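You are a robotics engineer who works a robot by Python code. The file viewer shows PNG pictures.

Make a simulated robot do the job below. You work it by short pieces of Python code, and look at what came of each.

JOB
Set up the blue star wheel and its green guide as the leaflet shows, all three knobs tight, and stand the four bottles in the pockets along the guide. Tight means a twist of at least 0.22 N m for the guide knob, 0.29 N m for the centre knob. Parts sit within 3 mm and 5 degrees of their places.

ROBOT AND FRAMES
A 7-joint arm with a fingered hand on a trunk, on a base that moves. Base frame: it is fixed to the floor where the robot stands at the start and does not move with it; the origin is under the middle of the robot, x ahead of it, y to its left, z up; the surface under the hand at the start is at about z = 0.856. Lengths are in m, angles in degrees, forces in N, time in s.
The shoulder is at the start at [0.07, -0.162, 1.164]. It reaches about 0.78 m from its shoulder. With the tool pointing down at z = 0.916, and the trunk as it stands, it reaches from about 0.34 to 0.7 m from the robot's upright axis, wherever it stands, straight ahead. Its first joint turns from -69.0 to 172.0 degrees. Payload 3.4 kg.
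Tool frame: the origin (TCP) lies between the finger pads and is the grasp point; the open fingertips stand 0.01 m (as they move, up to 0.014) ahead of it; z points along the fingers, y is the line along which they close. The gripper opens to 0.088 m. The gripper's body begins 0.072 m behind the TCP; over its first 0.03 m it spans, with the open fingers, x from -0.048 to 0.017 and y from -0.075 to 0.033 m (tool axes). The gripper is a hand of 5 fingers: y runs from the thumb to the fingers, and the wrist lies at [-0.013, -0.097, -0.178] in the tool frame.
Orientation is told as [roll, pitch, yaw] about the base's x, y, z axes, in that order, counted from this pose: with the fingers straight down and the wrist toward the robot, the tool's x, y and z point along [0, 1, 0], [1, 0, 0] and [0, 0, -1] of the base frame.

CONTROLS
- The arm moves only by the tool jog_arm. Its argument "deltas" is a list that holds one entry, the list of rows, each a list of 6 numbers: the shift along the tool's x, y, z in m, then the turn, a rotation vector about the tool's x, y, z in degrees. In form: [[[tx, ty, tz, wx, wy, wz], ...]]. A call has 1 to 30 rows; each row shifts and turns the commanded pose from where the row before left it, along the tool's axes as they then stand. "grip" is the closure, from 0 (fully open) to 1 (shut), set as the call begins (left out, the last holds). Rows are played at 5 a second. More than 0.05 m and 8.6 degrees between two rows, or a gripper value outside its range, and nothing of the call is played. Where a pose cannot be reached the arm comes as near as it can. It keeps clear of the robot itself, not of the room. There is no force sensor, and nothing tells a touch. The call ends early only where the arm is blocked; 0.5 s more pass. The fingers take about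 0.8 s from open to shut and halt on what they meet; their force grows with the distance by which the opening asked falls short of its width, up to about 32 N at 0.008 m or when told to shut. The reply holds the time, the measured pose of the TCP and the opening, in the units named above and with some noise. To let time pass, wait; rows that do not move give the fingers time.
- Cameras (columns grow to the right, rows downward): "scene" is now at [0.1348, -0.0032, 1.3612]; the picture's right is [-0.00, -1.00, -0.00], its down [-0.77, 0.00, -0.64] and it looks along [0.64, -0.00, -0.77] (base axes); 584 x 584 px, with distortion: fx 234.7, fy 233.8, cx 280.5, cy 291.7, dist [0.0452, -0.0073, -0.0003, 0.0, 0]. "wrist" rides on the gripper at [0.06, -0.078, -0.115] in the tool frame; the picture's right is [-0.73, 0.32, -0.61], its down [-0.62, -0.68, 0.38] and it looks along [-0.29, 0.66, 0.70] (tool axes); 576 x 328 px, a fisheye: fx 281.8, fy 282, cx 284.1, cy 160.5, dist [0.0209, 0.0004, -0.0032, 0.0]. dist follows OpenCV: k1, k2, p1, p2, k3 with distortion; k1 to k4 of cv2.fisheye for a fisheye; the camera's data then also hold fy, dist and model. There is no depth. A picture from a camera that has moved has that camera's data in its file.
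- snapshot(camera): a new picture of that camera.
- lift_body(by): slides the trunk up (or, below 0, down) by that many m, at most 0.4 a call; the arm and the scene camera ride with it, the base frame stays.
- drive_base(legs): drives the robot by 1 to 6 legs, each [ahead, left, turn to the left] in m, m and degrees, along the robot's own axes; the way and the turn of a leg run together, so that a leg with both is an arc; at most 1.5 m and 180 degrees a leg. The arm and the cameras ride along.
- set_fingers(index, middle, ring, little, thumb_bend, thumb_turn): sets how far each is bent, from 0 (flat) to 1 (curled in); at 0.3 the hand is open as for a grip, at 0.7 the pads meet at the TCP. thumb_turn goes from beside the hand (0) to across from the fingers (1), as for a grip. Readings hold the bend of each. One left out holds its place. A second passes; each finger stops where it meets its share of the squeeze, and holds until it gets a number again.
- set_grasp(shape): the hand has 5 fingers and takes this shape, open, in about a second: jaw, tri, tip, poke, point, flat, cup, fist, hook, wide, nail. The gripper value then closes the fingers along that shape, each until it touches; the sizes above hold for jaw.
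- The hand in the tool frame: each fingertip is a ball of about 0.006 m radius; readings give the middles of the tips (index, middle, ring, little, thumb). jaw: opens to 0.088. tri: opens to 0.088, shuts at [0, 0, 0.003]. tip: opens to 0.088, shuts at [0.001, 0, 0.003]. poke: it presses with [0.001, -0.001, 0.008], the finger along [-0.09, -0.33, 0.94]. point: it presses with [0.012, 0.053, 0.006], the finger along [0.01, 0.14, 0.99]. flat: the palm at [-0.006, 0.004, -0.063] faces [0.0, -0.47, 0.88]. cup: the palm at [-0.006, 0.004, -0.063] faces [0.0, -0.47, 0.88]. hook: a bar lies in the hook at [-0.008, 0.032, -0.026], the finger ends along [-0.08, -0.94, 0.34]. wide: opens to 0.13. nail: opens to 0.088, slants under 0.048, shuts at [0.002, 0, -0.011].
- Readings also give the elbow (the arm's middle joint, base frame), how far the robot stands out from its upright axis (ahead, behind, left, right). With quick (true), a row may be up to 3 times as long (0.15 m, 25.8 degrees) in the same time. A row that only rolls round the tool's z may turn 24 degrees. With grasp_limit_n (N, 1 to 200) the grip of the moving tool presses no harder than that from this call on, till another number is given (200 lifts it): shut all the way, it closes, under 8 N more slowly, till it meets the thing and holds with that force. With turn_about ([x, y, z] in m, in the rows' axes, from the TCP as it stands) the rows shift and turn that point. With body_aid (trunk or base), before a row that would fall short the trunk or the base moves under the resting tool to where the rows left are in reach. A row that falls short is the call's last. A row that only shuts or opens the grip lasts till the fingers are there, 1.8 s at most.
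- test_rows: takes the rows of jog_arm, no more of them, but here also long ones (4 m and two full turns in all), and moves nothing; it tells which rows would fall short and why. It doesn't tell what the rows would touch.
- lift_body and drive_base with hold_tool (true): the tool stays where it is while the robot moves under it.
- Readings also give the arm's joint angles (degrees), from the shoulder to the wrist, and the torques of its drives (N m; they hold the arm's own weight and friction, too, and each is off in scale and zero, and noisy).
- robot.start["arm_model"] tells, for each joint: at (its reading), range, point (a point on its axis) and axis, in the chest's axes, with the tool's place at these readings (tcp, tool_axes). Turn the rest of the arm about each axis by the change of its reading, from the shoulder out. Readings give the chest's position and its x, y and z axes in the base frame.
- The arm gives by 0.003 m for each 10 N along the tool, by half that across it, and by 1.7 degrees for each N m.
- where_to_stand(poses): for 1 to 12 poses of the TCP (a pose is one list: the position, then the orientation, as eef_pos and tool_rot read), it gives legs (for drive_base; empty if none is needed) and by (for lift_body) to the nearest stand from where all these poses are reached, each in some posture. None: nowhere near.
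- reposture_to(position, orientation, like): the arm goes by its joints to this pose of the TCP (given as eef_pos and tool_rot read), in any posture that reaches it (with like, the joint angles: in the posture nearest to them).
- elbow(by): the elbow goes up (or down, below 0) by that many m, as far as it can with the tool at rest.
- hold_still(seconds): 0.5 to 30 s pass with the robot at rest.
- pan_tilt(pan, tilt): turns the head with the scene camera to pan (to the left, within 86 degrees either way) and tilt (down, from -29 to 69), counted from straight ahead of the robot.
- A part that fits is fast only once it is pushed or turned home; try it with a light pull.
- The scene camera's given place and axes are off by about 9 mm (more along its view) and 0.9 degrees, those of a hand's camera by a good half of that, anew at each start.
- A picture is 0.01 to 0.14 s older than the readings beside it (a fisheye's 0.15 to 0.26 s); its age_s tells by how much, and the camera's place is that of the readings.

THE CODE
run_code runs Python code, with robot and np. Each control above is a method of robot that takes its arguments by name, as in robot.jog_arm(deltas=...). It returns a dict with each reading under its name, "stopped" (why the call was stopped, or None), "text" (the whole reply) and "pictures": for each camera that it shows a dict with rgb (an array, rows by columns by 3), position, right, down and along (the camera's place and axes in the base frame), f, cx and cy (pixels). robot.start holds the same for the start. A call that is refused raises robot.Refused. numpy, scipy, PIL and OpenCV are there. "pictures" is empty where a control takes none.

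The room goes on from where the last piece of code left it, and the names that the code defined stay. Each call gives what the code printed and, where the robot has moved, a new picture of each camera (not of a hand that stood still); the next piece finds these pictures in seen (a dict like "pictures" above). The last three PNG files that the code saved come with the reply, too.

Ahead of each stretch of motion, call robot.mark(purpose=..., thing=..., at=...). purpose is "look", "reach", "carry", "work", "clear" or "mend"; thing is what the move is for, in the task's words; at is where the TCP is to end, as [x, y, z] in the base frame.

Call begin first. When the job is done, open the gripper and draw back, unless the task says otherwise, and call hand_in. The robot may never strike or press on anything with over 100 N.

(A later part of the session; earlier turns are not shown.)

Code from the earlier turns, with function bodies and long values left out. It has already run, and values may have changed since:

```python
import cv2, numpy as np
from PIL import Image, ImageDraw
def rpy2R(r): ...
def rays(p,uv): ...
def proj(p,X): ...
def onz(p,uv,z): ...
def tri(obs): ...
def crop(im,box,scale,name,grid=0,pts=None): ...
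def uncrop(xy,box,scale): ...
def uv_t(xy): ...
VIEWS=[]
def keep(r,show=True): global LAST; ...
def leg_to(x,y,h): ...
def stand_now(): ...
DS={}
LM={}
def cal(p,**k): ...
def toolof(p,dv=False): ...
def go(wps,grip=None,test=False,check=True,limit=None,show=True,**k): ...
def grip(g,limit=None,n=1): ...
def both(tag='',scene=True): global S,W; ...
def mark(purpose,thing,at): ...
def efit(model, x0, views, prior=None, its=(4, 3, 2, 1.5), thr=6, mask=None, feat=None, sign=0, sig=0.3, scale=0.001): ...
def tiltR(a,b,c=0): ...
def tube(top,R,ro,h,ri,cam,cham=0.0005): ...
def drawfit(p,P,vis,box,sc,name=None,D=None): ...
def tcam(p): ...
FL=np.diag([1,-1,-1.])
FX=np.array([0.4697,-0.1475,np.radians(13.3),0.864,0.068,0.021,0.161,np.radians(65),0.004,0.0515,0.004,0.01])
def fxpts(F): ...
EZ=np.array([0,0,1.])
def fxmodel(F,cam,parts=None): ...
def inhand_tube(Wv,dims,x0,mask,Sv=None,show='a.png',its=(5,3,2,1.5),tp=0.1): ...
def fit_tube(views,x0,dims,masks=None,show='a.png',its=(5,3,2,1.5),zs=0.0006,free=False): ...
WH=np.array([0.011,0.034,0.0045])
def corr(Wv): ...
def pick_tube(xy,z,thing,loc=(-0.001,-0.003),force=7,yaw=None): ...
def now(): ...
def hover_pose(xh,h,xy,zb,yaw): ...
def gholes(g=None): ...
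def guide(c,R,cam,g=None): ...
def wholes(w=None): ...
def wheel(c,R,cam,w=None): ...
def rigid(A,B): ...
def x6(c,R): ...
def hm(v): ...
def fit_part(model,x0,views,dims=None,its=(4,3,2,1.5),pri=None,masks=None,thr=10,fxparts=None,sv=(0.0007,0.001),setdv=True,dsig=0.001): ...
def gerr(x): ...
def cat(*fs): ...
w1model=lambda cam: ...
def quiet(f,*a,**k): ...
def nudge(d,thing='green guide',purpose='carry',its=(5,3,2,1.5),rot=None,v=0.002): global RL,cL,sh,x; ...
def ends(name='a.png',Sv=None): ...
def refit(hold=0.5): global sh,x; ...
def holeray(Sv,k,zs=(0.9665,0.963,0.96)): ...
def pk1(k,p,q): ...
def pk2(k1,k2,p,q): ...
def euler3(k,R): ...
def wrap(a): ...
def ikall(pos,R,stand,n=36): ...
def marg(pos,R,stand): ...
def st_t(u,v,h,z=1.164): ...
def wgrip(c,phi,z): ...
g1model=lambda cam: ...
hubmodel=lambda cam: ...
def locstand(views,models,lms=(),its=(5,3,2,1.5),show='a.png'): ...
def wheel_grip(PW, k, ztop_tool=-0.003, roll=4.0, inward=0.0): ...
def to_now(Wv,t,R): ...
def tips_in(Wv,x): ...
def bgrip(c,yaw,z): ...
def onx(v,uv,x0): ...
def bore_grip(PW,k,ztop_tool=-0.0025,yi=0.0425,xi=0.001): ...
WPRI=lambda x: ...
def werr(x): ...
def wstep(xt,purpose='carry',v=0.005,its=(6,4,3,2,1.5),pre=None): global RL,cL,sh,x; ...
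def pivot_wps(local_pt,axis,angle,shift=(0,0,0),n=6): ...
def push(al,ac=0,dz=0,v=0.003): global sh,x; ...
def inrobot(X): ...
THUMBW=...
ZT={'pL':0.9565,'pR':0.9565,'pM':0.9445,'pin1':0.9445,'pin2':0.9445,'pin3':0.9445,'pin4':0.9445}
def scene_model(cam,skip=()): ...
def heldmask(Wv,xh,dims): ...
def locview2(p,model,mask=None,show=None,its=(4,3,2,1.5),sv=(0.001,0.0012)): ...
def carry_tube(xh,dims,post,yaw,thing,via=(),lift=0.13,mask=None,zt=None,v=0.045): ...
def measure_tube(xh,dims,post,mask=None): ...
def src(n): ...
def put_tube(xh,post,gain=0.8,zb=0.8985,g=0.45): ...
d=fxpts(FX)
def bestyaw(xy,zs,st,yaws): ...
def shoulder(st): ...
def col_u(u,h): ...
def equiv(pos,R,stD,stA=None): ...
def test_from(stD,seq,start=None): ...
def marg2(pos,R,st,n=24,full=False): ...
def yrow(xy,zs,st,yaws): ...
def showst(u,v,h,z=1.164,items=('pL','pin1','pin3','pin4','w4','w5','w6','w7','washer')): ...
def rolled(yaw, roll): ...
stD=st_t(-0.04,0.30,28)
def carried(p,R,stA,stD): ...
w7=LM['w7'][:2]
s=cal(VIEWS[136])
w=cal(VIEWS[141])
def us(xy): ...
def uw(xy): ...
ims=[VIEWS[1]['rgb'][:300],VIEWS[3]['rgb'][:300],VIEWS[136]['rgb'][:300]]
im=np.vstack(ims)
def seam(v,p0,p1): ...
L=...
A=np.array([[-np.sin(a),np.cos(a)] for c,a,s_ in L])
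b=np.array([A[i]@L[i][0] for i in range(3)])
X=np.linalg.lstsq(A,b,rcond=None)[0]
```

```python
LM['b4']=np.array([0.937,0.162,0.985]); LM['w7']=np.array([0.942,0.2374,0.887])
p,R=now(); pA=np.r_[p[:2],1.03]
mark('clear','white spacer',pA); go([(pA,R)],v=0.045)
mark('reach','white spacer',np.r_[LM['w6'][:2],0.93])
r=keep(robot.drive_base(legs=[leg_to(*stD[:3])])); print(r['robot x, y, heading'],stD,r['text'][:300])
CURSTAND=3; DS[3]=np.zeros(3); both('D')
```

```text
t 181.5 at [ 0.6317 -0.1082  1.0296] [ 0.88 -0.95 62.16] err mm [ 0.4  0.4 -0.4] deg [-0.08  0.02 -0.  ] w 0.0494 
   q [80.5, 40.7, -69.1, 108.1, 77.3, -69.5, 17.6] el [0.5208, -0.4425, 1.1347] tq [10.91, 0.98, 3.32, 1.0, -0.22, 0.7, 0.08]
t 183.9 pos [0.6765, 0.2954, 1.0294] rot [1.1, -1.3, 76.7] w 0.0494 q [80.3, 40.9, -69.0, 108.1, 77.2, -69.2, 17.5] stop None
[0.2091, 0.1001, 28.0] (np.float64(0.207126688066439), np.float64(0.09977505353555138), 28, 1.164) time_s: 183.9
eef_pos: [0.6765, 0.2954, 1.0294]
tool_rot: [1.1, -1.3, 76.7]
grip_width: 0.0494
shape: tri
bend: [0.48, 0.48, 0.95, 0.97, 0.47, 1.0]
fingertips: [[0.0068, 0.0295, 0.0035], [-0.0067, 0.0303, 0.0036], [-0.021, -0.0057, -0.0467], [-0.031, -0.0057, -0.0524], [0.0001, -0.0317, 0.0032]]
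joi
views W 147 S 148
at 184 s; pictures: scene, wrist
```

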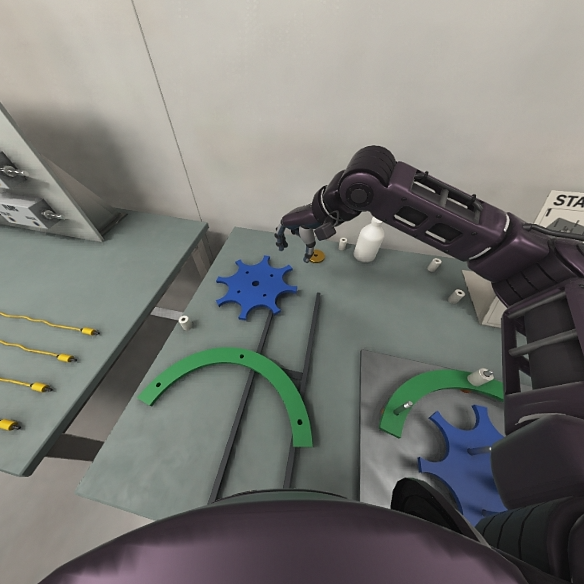

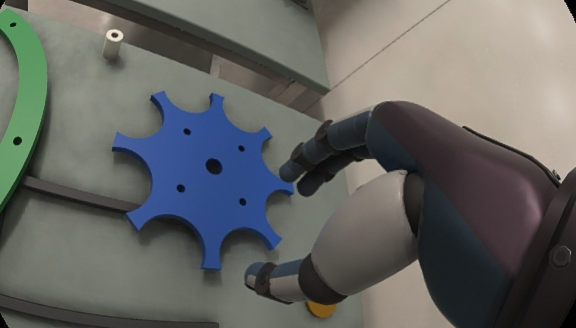

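```python
WD,SD=W,S
locstand([S],[cat(g1model,w1model)],show='a.png')
print({k:LM[k] for k in LM if k.startswith('wh2') or k.startswith('gL')})
s=cal(S)
for k in ('w4','w5','w6','w7'): print(k,proj(s,LM[k]))
crop(S['rgb'],(130,220,480,460),3.5,'b.png',pts=proj(s,np.array([LM[k] for k in LM if k.startswith('wh2') or k.startswith('gL') or k in('w4','w5','w6','w7','washer')])))
```

```text
stand [-2.27 -1.02  0.1 ] dv [[-0.0, -0.0, 0.17, -0.0, -0.01, 0.0]] [184] 0.17 0.9
{'gLM': array([0.4757, 0.3209, 0.8761]), 'gLR': array([0.4166, 0.1592, 0.8767]), 'wh2a': array([0.6297, 0.4291, 0.8687]), 'wh2b': array([0.6461, 0.3583, 0.8743]), 'wh2c': array([0.7173, 0.3745, 0.8745]), 'wh2d': array([0.7009, 0.446 , 0.8686])}
w4 [[183.3611 318.409 ]]
w5 [[459.7117 292.3928]]
w6 [[437.2243 260.4107]]
w7 [[343.6333 239.5736]]
at 184 s; pictures: a.png, b.png
```

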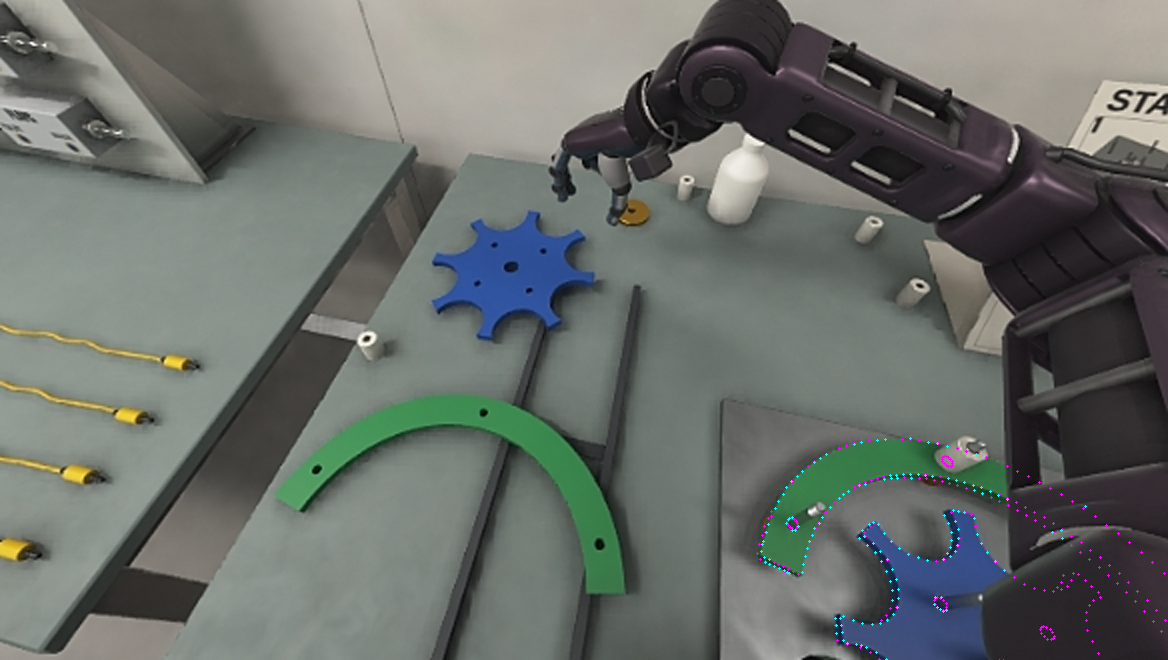

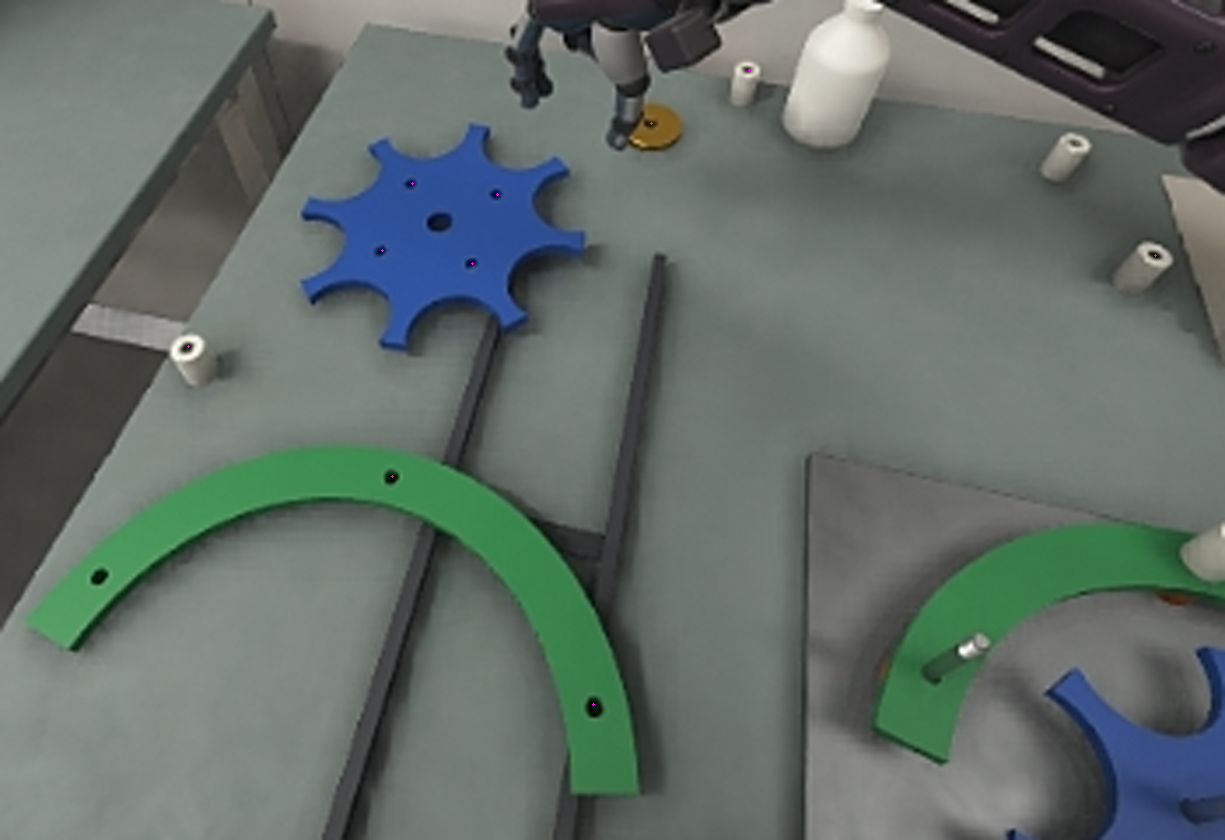

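```python
hh=np.array([LM[k] for k in ('wh2b','wh2c','wh2d','wh2a')])
c0,R0w=rigid(wholes()[:4],hh); PW2,shw=fit_part(wheel,x6(c0,R0w),[WD,SD],its=(5,3,2,1.5))
gl=onz(cal(SD),uncrop((99,576),(130,220),3.5),0.874)
c0,R0g=rigid(gholes(),np.array([gl,LM['gLM'],LM['gLR']])); PG2,shg=fit_part(guide,x6(c0,R0g),[WD,SD],its=(5,3,2,1.5),setdv=False)
tg=np.r_[LM['w6'][:2],0.93]
t_,R_=tg-np.r_[DS[3][:2],0],rpy2R((0,0,-8))
mark('reach','white spacer',t_)
go([(np.r_[0.84,0.08,1.035],(0,0,20)),(np.r_[t_[:2],1.01],R_),(t_,R_)],v=0.045); both('w6 hover')
xo=fit_tube([W],np.r_[LM['w6'][:2],0.887],WH,masks=[hm(W)],its=(8,5,3,2,1.5))
```

```text
pose [0.6728 0.4032 0.871 ] [  -4.47   -0.96 -121.67] [] [223, 231] med 0.08 inl 0.98 sd [0.5  0.47 0.58 0.09 0.1  0.06] dv [[-0.3, -0.4, -0.3], [0.1, 0.1, 0.0]]
pose [0.3178 0.2867 0.8669] [-1.62 -3.41 12.46] [] [98, 175] med 0.09 inl 0.97 sd [0.39 0.43 1.03 0.28 0.26 0.06] dv [[-0.2, -0.8, -0.0], [0.0, 0.1, 0.0]]
t 188.3 at [ 0.9688 -0.0288  0.9308] [ 0.13 -0.02 -7.92] err mm [-1.1 -2.   0.8] deg [ 0.12 -0.04  0.08] w 0.0494 
   q [76.0, 54.6, -75.6, 57.4, 56.4, -59.7, 45.0] el [0.6268, -0.1306, 1.1208] tq [11.68, 2.84, 2.71, 1.21, -0.33, 0.41, 0.03]
views W 149 S 150
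tube [ 0.9667 -0.0278  0.8867] 88 0.19 0.94 [0.12 0.14 0.33]
at 188 s; pictures: scene, wrist, a.png
```

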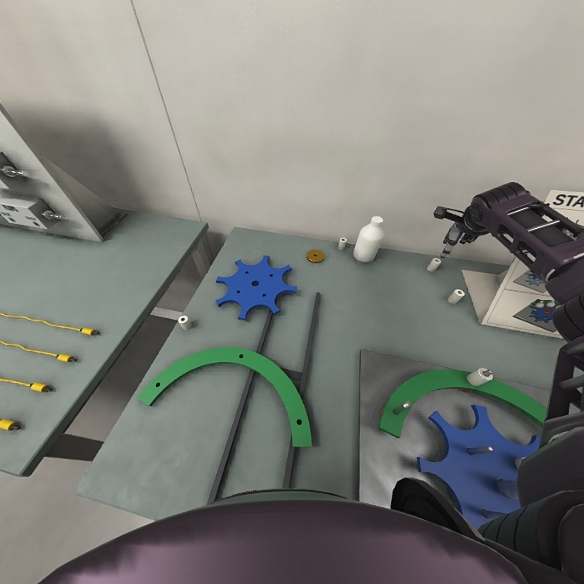

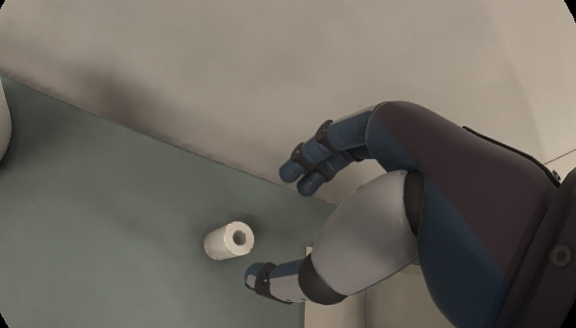

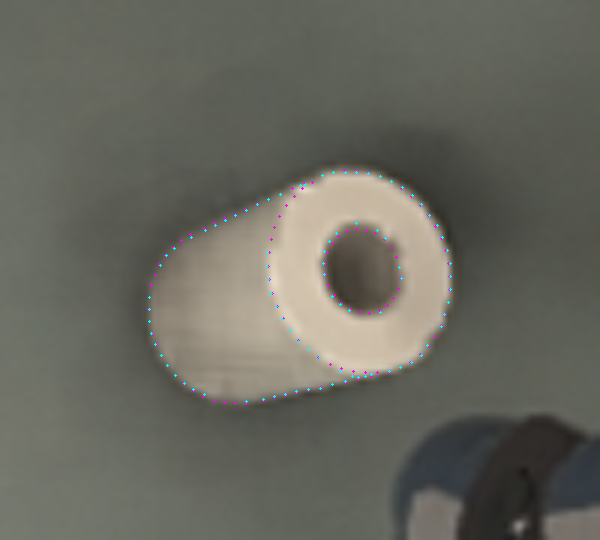

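```python
pick_tube(xo[:2],0.8805,'white spacer',loc=(-0.0005,-0.002),force=5)
xh=inhand_tube(W,WH,[-0.0005,-0.002,-0.007,0,0],THUMBW)
p0,R=now(); tg,Rg=hover_pose(np.r_[xh[:3],0,0],WH[1],d['pin1'],ZT['pin1']+0.013,132)
via=[(np.r_[0.80,0.02,1.03],(0,0,22)),(np.r_[0.62,-0.05,1.035],(0,0,80))]
go([(p0+[0,0,0.10],R)]+via+[(tg+[0,0,0.04],Rg),(tg,Rg),(tg-[0,0,0.06],Rg)],test=True,v=0.045)
```

```text
t 189.6 at [ 0.9688 -0.0271  0.8802] [ 0.09 -0.07 -7.92] err mm [ 0.1  0.4 -0.3] deg [ 0.08 -0.08  0.  ] w 0.0494 
   q [70.2, 52.3, -75.5, 53.8, 54.8, -53.4, 46.8] el [0.6313, -0.1207, 1.0992] tq [11.07, 2.99, 2.58, 0.79, -0.3, 0.56, 0.03]
views W 151 S 150
grip 1.0 w 0.0121 tips [[0.0067, 0.0101, 0.0047], [-0.0071, 0.0111, 0.0043], [-0.0208, -0.0051, -0.0484], [-0.03, -0.0059, -0.054], [0.0003, -0.0171, 0.0035]] bend [0.65, 0.65, 0.96, 0.97, 0.62, 1.0] None
views W 152 S 150
in hand [-0.     -0.0034 -0.0065] [ 0.29 -0.15] 53 0.2 0.96 [0.2  0.25 0.38]
27 rows: every row is in reach
at 191 s; pictures: scene, wrist, a.png
```

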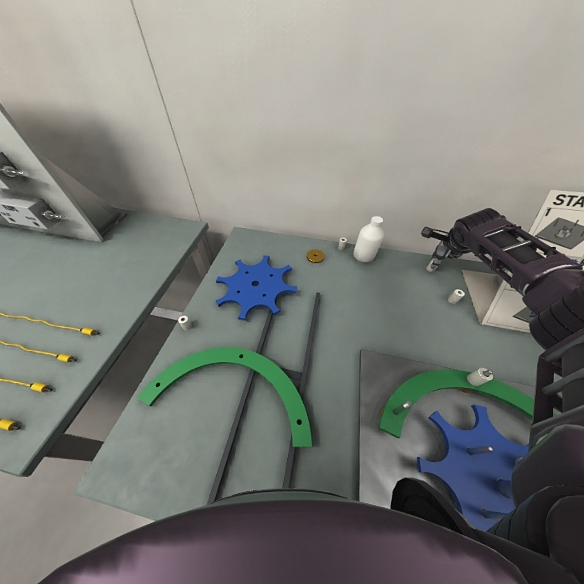

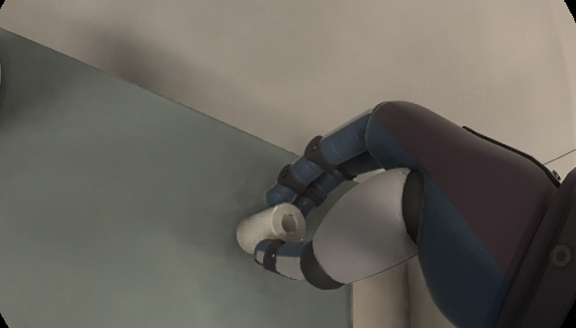

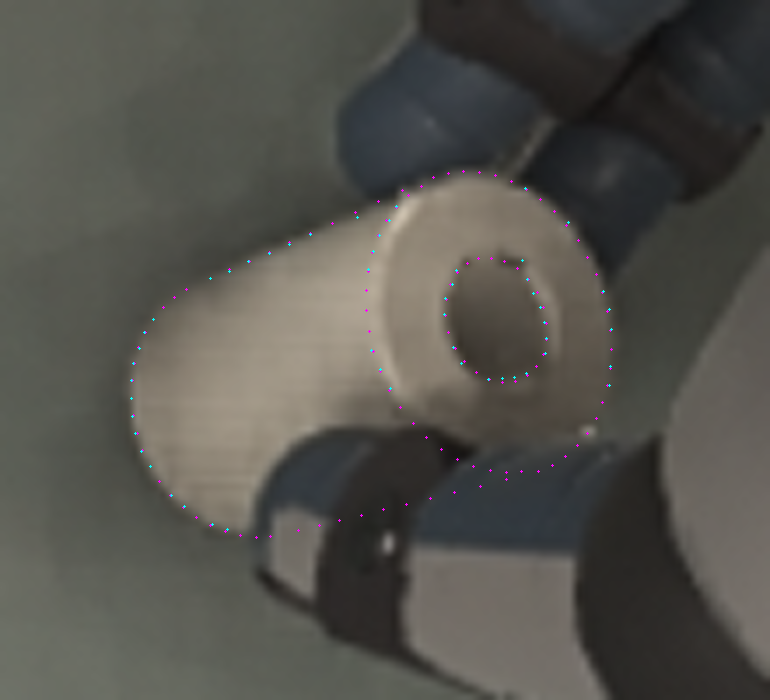

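```python
st=stand_now()
for z in (0.925,0.985):
    o=[r for r in ikall(np.r_[d['pin1'],z],rpy2R((0,0,132)),st,n=72)]
    print(z,[(int(r[0]),r[1].round().tolist(),r[2].round(2).tolist()) for r in o[:8]])
xh=carry_tube(xh,WH,'pin1',132,'white spacer',lift=0.10,via=via)
```

```text
0.925 [(10, [116.0, 16.0, 119.0, 134.0, -123.0, -67.0, 132.0], [0.63, 0.02, 1.28]), (10, [120.0, 18.0, 120.0, 134.0, -125.0, -63.0, 135.0], [0.63, 0.0, 1.3]), (10, [124.0, 20.0, 122.0, 134.0, -128.0, -60.0, 139.0], [0.62, -0.01, 1.31]), (10, [128.0, 22.0, 123.0, 134.0, -131.0, -56.0, 142.0], [0.61, -0.03, 1.32]), (10, [132.0, 25.0, 124.0, 134.0, -135.0, -52.0, 146.0], [0.61, -0.05, 1.33]), (10, [135.0, 27.0, 125.0, 134.0, -139.0, -49.0, 151.0], [0.6, -0.06, 1.34]), (10, [139.0, 29.0, 126.0, 134.0, -143.0, -46.0, 156.0], [0.59, -0.08, 1.35]), (10, [20.0, 122.0, -65.0, 134.0, 139.0, -49.0, -121.0], [0.44, -0.27, 1.3])]
0.985 [(8, [128.0, 11.0, 111.0, 135.0, -135.0, -70.0, 140.0], [0.6, 0.02, 1.34]), (8, [132.0, 13.0, 113.0, 135.0, -138.0, -67.0, 144.0], [0.59, 0.01, 1.36]), (8, [136.0, 14.0, 114.0, 135.0, -140.0, -64.0, 148.0], [0.58, -0.0, 1.37]), (8, [140.0, 16.0, 116.0, 135.0, -144.0, -61.0, 152.0], [0.57, -0.02, 1.38]), (8, [144.0, 18.0, 117.0, 135.0, -147.0, -58.0, 157.0], [0.56, -0.04, 1.39]), (8, [148.0, 20.0, 119.0, 135.0, -151.0, -56.0, 162.0], [0.55, -0.05, 1.4]), (8, [21.0, 133.0, -59.0, 135.0, 150.0, -56.0, -126.0], [0.41, -0.25, 1.35]), (8, [26.0, 131.0, -61.0, 135.0, 146.0, -59.0, -121.0], [0.4, -0.27, 1.34])]
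t 197.6 at [ 0.498  -0.0981  0.9862] [ -0.05   0.15 131.64] err mm [0.9 2.  1.2] deg [-0.08 -0.14 -0.36] w 0.0122 
   q [53.7, 122.5, -70.2, 136.4, 133.9, -71.4, -101.2] el [0.3792, -0.3086, 1.2556] tq [-0.98, 5.65, 2.2, -0.33, 0.53, -0.1, 0.13]
views W 153 S 154
in hand [-0.0001 -0.0032 -0.0074] [0.29 1.62] 41 0.2 0.95 [0.25 0.3  0.47]
loc 153 [-0.55 -0.13  0.32 -0.01  0.   -0.08] 195 0.18 0.89 [0.19 0.2  0.15]
in hand [-0.0004 -0.0029 -0.007 ] [0.32 2.07] 46 0.15 0.96 [0.25 0.33 0.51]
off mm [-0.29  1.46] bottom 0.9595 axis [0.0209 0.0296 0.9993]
at 198 s; pictures: scene, wrist, b.png, a.png
```

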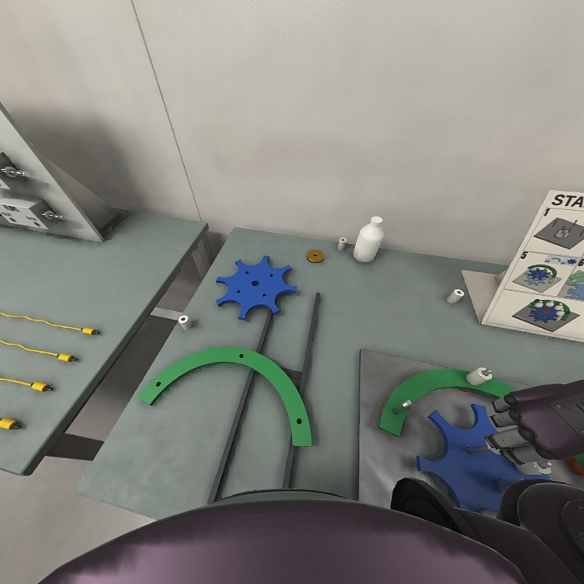

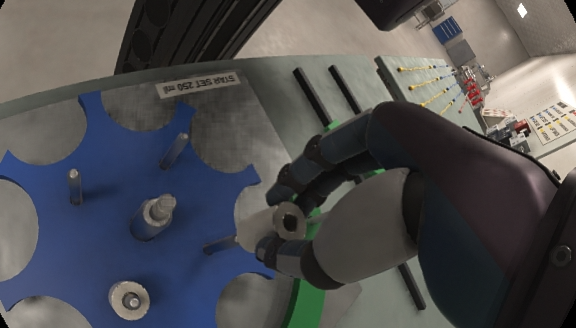

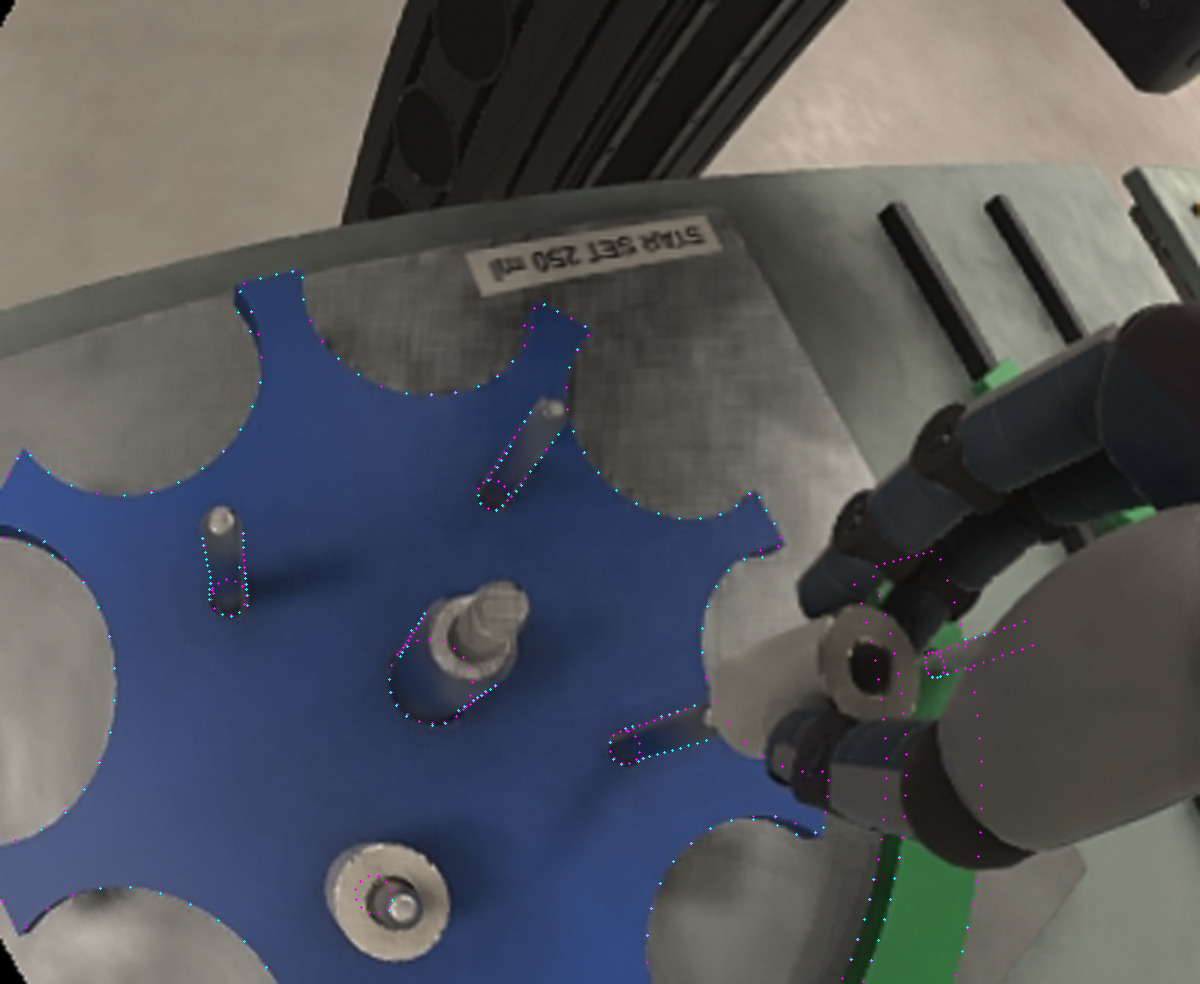

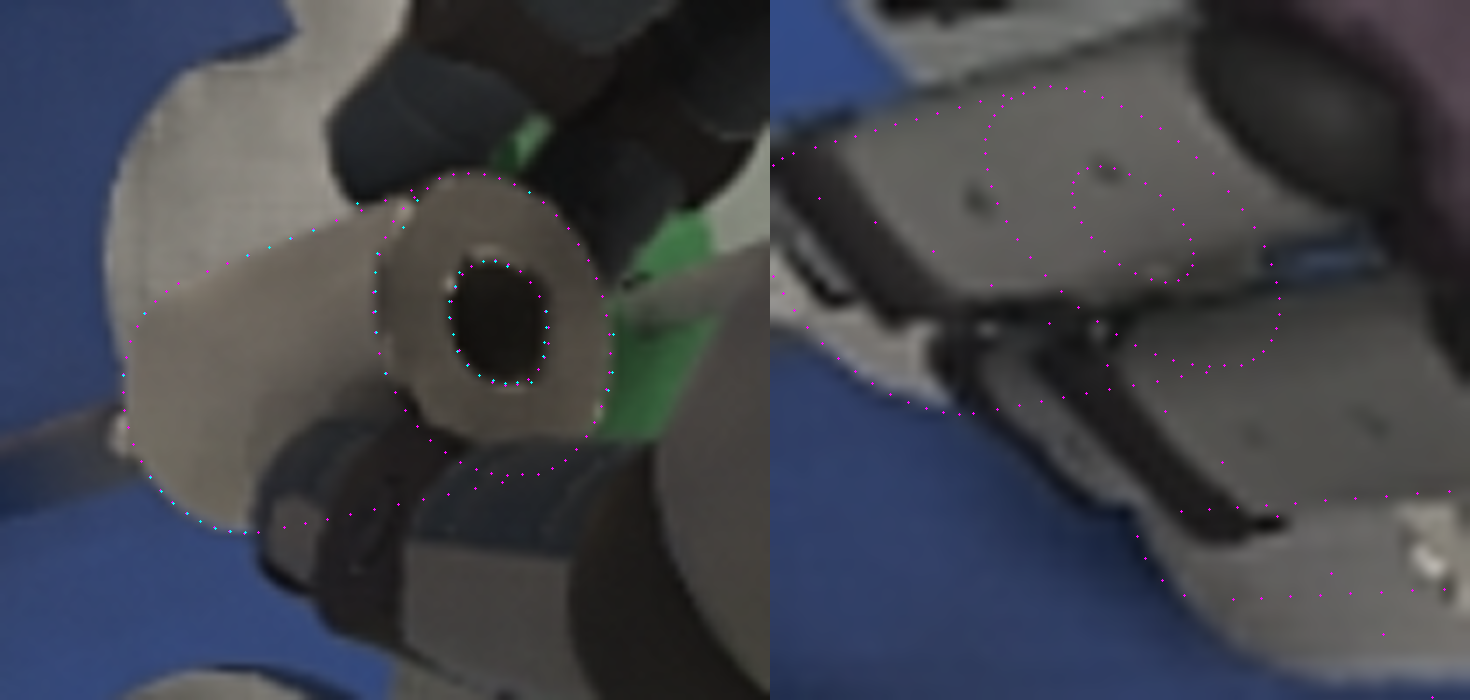

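```python
x2=put_tube(xh,'pin1',gain=0.5)
```

```text
t 198.9 at [ 0.4976 -0.0991  0.9641] [ -0.69  -0.3  131.56] err mm [-0.4  0.8  0.9] deg [-0.09  0.42 -0.07] w 0.0119 
   q [53.1, 121.2, -75.3, 135.9, 131.0, -67.6, -103.9] el [0.3851, -0.3101, 1.2538] tq [-0.76, 6.17, 2.14, 0.28, 0.49, -0.01, 0.09]
views W 155 S 156
in hand [-0.0003 -0.003  -0.0073] [0.57 2.47] 51 0.13 0.96 [0.27 0.33 0.52]
slip mm [ 0.1 -0.1 -0.3] (array([ 0.4998, -0.1013,  0.9713]), array([ 0.4991, -0.1021,  0.9373]), array([0.0202, 0.0242, 0.9995])) [ 0.4994 -0.1026]
grip 0.45 w 0.0489 tips [[0.0075, 0.0299, 0.0034], [-0.0068, 0.0299, 0.0037], [-0.0212, -0.0059, -0.0471], [-0.0298, -0.007, -0.0515], [0.0001, -0.0309, 0.0035]] bend [0.48, 0.48, 0.95, 0.96, 0.48, 1.0] None
views W 157 S 156
loc 157 [-0.17  0.48 -0.82 -0.04 -0.02 -0.04] 126 0.2 0.92 [0.13 0.14 0.15]
tube [ 0.4996 -0.1025  0.9308] 82 0.17 0.9 [0.03 0.16 0.23]
at 202 s; pictures: scene, wrist, a.png, b.png
```

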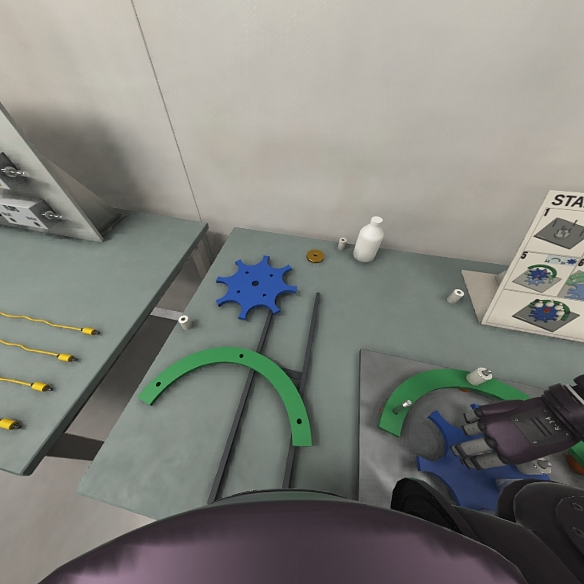

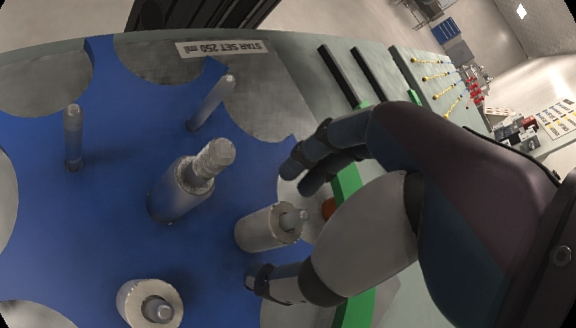

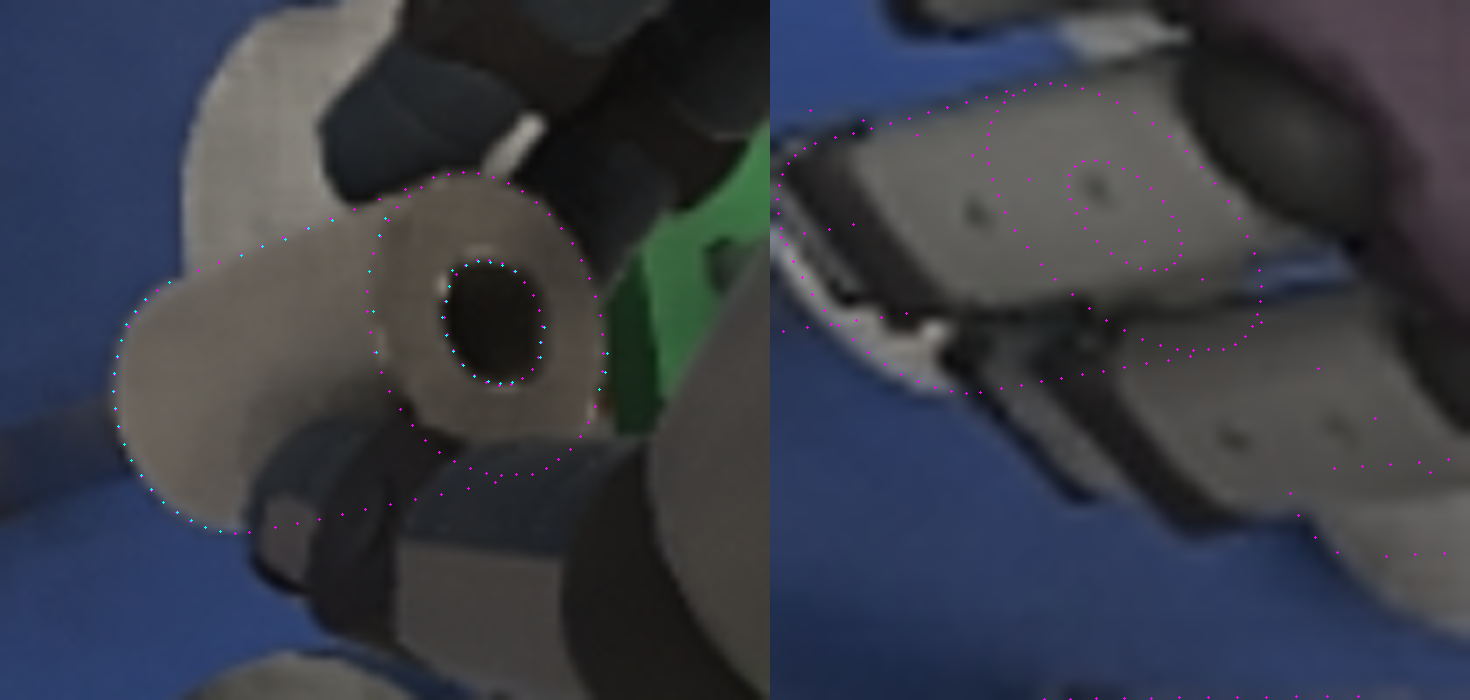

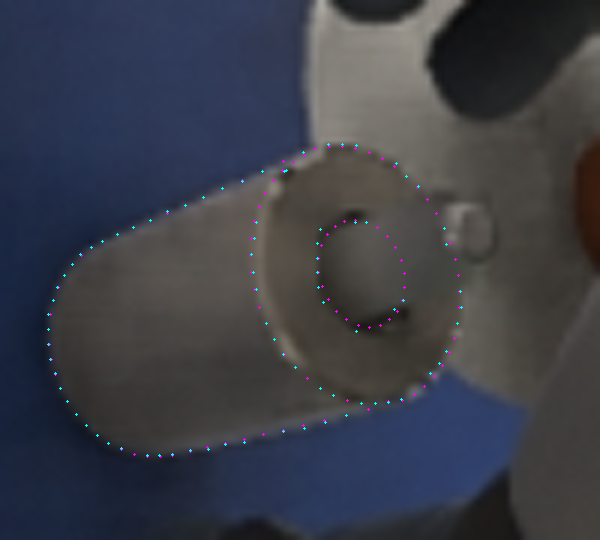

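```python
TILT0=np.zeros(2)
def inhand_tube(Wv,dims,x0,mask,Sv=None,show='a.png',its=(5,3,2,1.5),tp=0.1):
    q=tcam(Wv)
    def mh(x,j,p): return tube(x[:3],tiltR(x[3],x[4])@FL,*dims,p['position'])
    xh,ih=efit(mh,x0,[q],mask=mask,prior=lambda x:np.r_[(x[3:5]-TILT0)/tp],its=its)
    print('in hand',xh[:3],np.degrees(xh[3:]).round(2),ih['n'],round(ih['med'],2),round(ih['inl'],2),(ih['sd'][:3]*1000).round(2))
    P,Tn,vis=mh(xh,0,q); c=proj(q,xh[:3])[0]; im=drawfit(q,P,vis,(c[0]-70,c[1]-45,c[0]+40,c[1]+55),7,None,D=ih['D'][0])
    if Sv is not None:
        t,Rt=toolof(Wv,True); ps=cal(Sv); top=t+Rt@xh[:3]; P,Tn,vis=tube(top,Rt@tiltR(xh[3],xh[4])@FL,*dims,ps['position']); c=proj(ps,top)[0].round()
        P2,_,v2=fxmodel(FX,ps['position'])
        if 26<c[0]<558 and 16<c[1]<548:
            im2=drawfit(ps,np.vstack([P,P2]),np.r_[vis,v2],(c[0]-25,c[1]-15,c[0]+25,c[1]+35),14)
            h=min(len(im),len(im2)); im=np.hstack([im[:h],im2[:h]])
    if show: Image.fromarray(im).save(show)
    return xh
def carry_tube(xh,dims,post,yaw,thing,via=(),lift=0.13,mask=None,zt=None,v=0.045):
    tg,Rg=hover_pose(np.r_[xh[:3],TILT0],dims[1],fxpts(FX)[post],(ZT[post] if zt is None else zt)+0.013,yaw)
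    p0,R=now(); mark('carry',thing,tg)
    go(([(p0+[0,0,lift],R)] if lift else [])+list(via)+[(tg+[0,0,0.04],Rg),(tg,Rg)],v=v); both('hover_'+post)
    return measure_tube(xh,dims,post,mask)
PIN=np.array([-0.0003,-0.0025,0.0035])
def pick_lean(xy,Rg,thing,z=0.8765,force=5):
    p,R=now(); tg=np.r_[xy,z]-Rg@PIN+corr(W); mark('reach',thing,tg)
    go([(np.r_[tg[:2],min(p[2]-0.005,tg[2]+0.035)],Rg),(tg,Rg)],v=0.025,blend=0.01); both('at',False)
    grip(1.0,force); both('gripped',False)
    top=PIN+Rg.T@EZ*0.0105
    return inhand_tube(W,WH,np.r_[top,TILT0],THUMBW)
st=stand_now(); R7=rolled(28,16); print([marg2(np.r_[w7,z],R7,st) for z in (0.88,0.93,1.02)])
p,R=now(); tg=np.r_[LM['w7'][:2],0.9265]-R7@PIN
wps=[(np.r_[p[:2],1.01],R),(np.r_[0.66,0.03,1.04],rolled(75,8)),(np.r_[tg[:2]+[-0.02,0.01],1.03],R7),(tg,R7)]
go(wps+[(tg-[0,0,0.05],R7)],test=True,v=0.045)
mark('reach','white spacer',tg); go(wps,v=0.045); both('w7 hover')
xo=fit_tube([W],LM['w7'],WH,masks=[hm(W)],its=(8,5,3,2,1.5))
```

```text
[33, 29, 24]
24 rows: every row is in reach
t 207.8 at [0.9422 0.2421 0.9302] [-16.08  -0.16  28.43] err mm [-1.5  2.4  0.4] deg [ 0.01 -0.18  0.43] w 0.0485 
   q [82.8, 20.7, -87.2, 42.1, 54.9, -56.7, 25.9] el [0.646, 0.0511, 1.1282] tq [15.29, 0.62, 1.83, 0.98, -0.43, 0.36, 0.14]
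views W 158 S 159
tube [0.9413 0.2386 0.888 ] 92 0.16 1.0 [0.22 0.11 0.31]
at 208 s; pictures: scene, wrist, a.png
```

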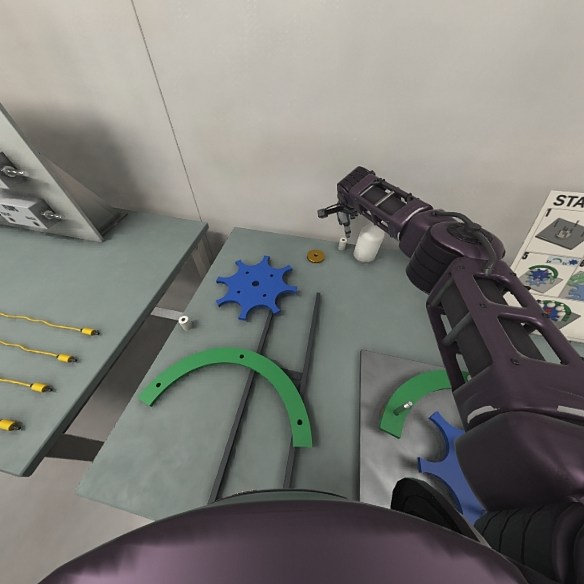

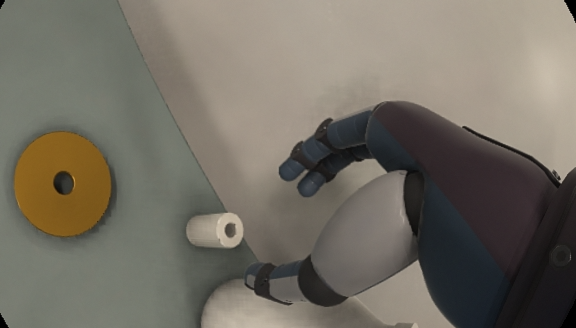

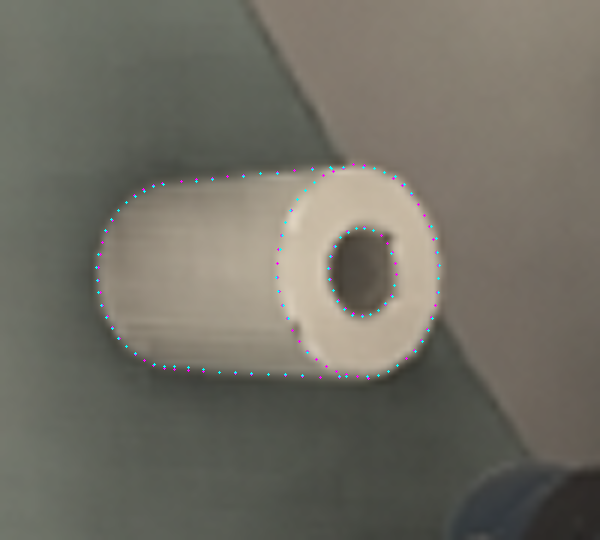

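```python
VWASH=W
TILT0=np.radians([0,16.])
xh=pick_lean(xo[:2],R7,'white spacer',z=0.877); both('w7 grip')
crop(S['rgb'],(300,190,420,290),8,'b.png')
```

```text
t 209.0 at [0.9421 0.2411 0.8787] [-16.02  -0.08  28.01] err mm [-0.8  0.2 -1.5] deg [ 0.02 -0.08  0.01] w 0.0485 
   q [77.6, 17.9, -86.9, 35.8, 52.9, -51.0, 26.1] el [0.6421, 0.064, 1.1029] tq [14.7, 0.24, 1.54, 0.89, -0.43, 0.5, 0.14]
views W 160 S 159
grip 1.0 w 0.0137 tips [[0.0071, 0.0098, 0.0029], [-0.0073, 0.0134, 0.0034], [-0.0212, -0.0068, -0.0477], [-0.0306, -0.007, -0.0543], [0.0, -0.0157, 0.0034]] bend [0.66, 0.64, 0.96, 0.98, 0.62, 1.0] None
views W 161 S 159
in hand [-0.0058 -0.003  -0.0047] [ 0.97 16.59] 54 0.09 0.98 [0.23 0.31 0.46]
views W 162 S 163
at 211 s; pictures: scene, wrist, a.png, b.png
```

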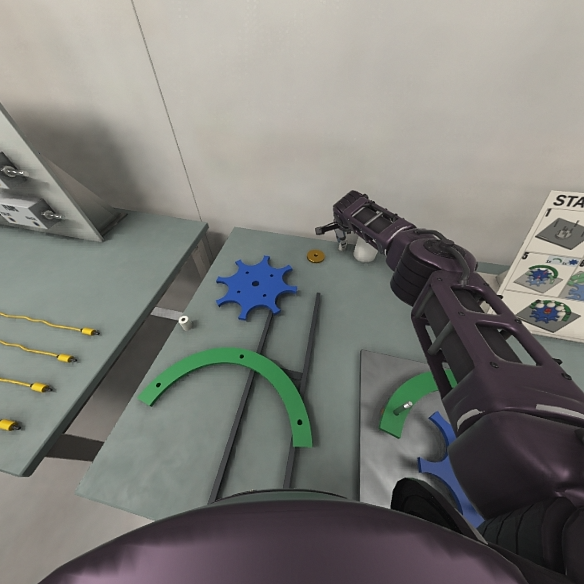

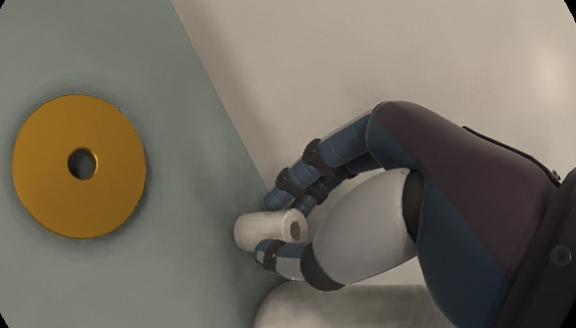

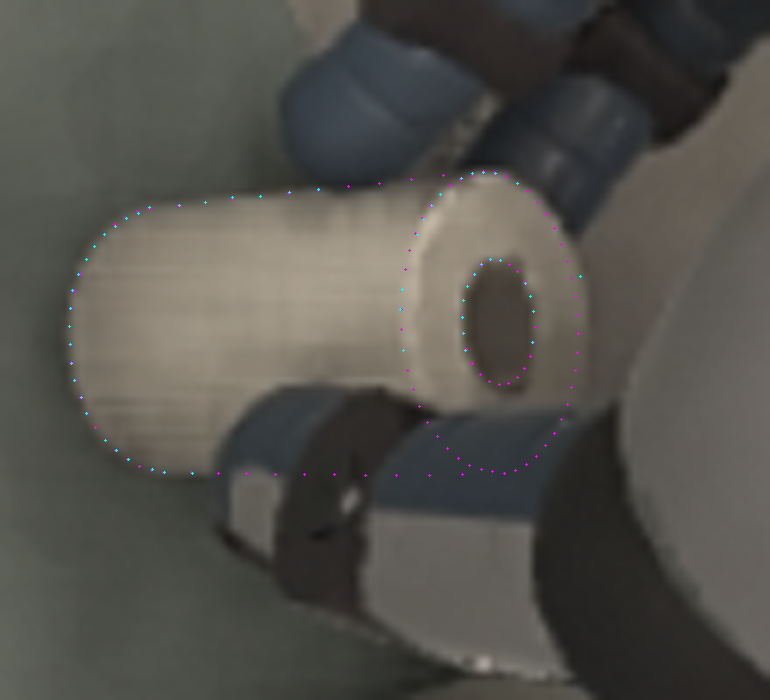

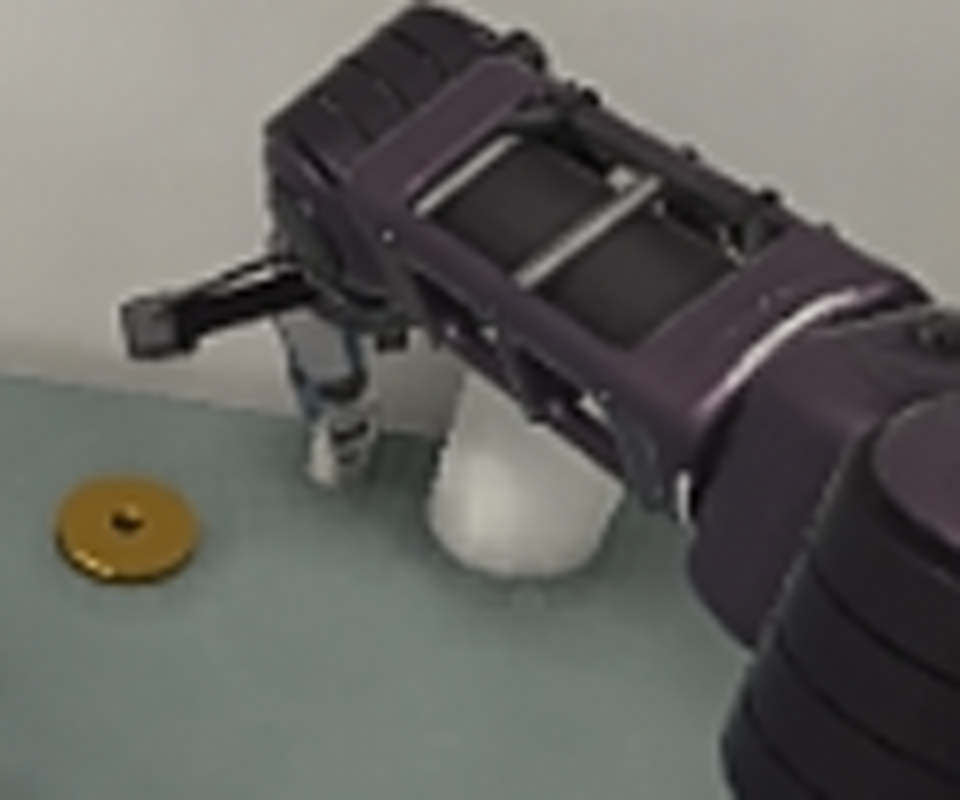

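```python
stB=st_t(-0.17,0.29,30)
p,R=now(); tg,Rg=hover_pose(np.r_[xh[:3],TILT0],WH[1],d['pL'],ZT['pL']+0.013,128)
mark('carry','white spacer',tg)
go([(p+[0,0,0.04],R),(p+[-0.03,0.0,0.155],R)],v=0.04)
r=keep(robot.drive_base(legs=[leg_to(*stB[:3])])); print(r['robot x, y, heading'],stB)
CURSTAND=4; DS[4]=DS[3].copy(); both('B')
locstand([S],[cat(g1model,w1model)],show='b.png')
xh=inhand_tube(W,WH,xh,THUMBW)
p,R=now()
go([(tg+[0,0,0.04],Rg),(tg,Rg),(tg-[0,0,0.07],Rg)],test=True,v=0.045)
```

```text
t 212.9 at [0.9115 0.2387 1.0357] [-16.07  -0.11  27.98] err mm [-0.6 -2.4  1.6] deg [-0.05  0.02 -0.03] w 0.0121 
   q [92.4, 27.3, -84.8, 59.6, 56.3, -72.4, 30.2] el [0.6531, 0.0178, 1.1828] tq [14.06, -0.74, 2.57, 0.2, -0.45, 0.51, 0.03]
t 214.8 pos [0.7832, 0.2255, 1.0344] rot [-15.9, 0.0, 29.8] w 0.0121 q [92.4, 27.2, -84.8, 59.5, 56.3, -72.3, 30.0] stop None
[0.0814, 0.0581, 29.8] (np.float64(0.08276934948679691), np.float64(0.06059275726046981), 30, 1.164)
views W 164 S 165
stand [-1.86 -1.51  0.06] dv [[-0.0, -0.0, 0.07, -0.0, -0.01, 0.0]] [226] 0.1 0.92
in hand [-0.0053 -0.0026 -0.0054] [-0.5  16.84] 48 0.1 0.96 [0.28 0.36 0.55]
19 rows: every row is in reach
at 215 s; pictures: scene, wrist, b.png, a.png
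```

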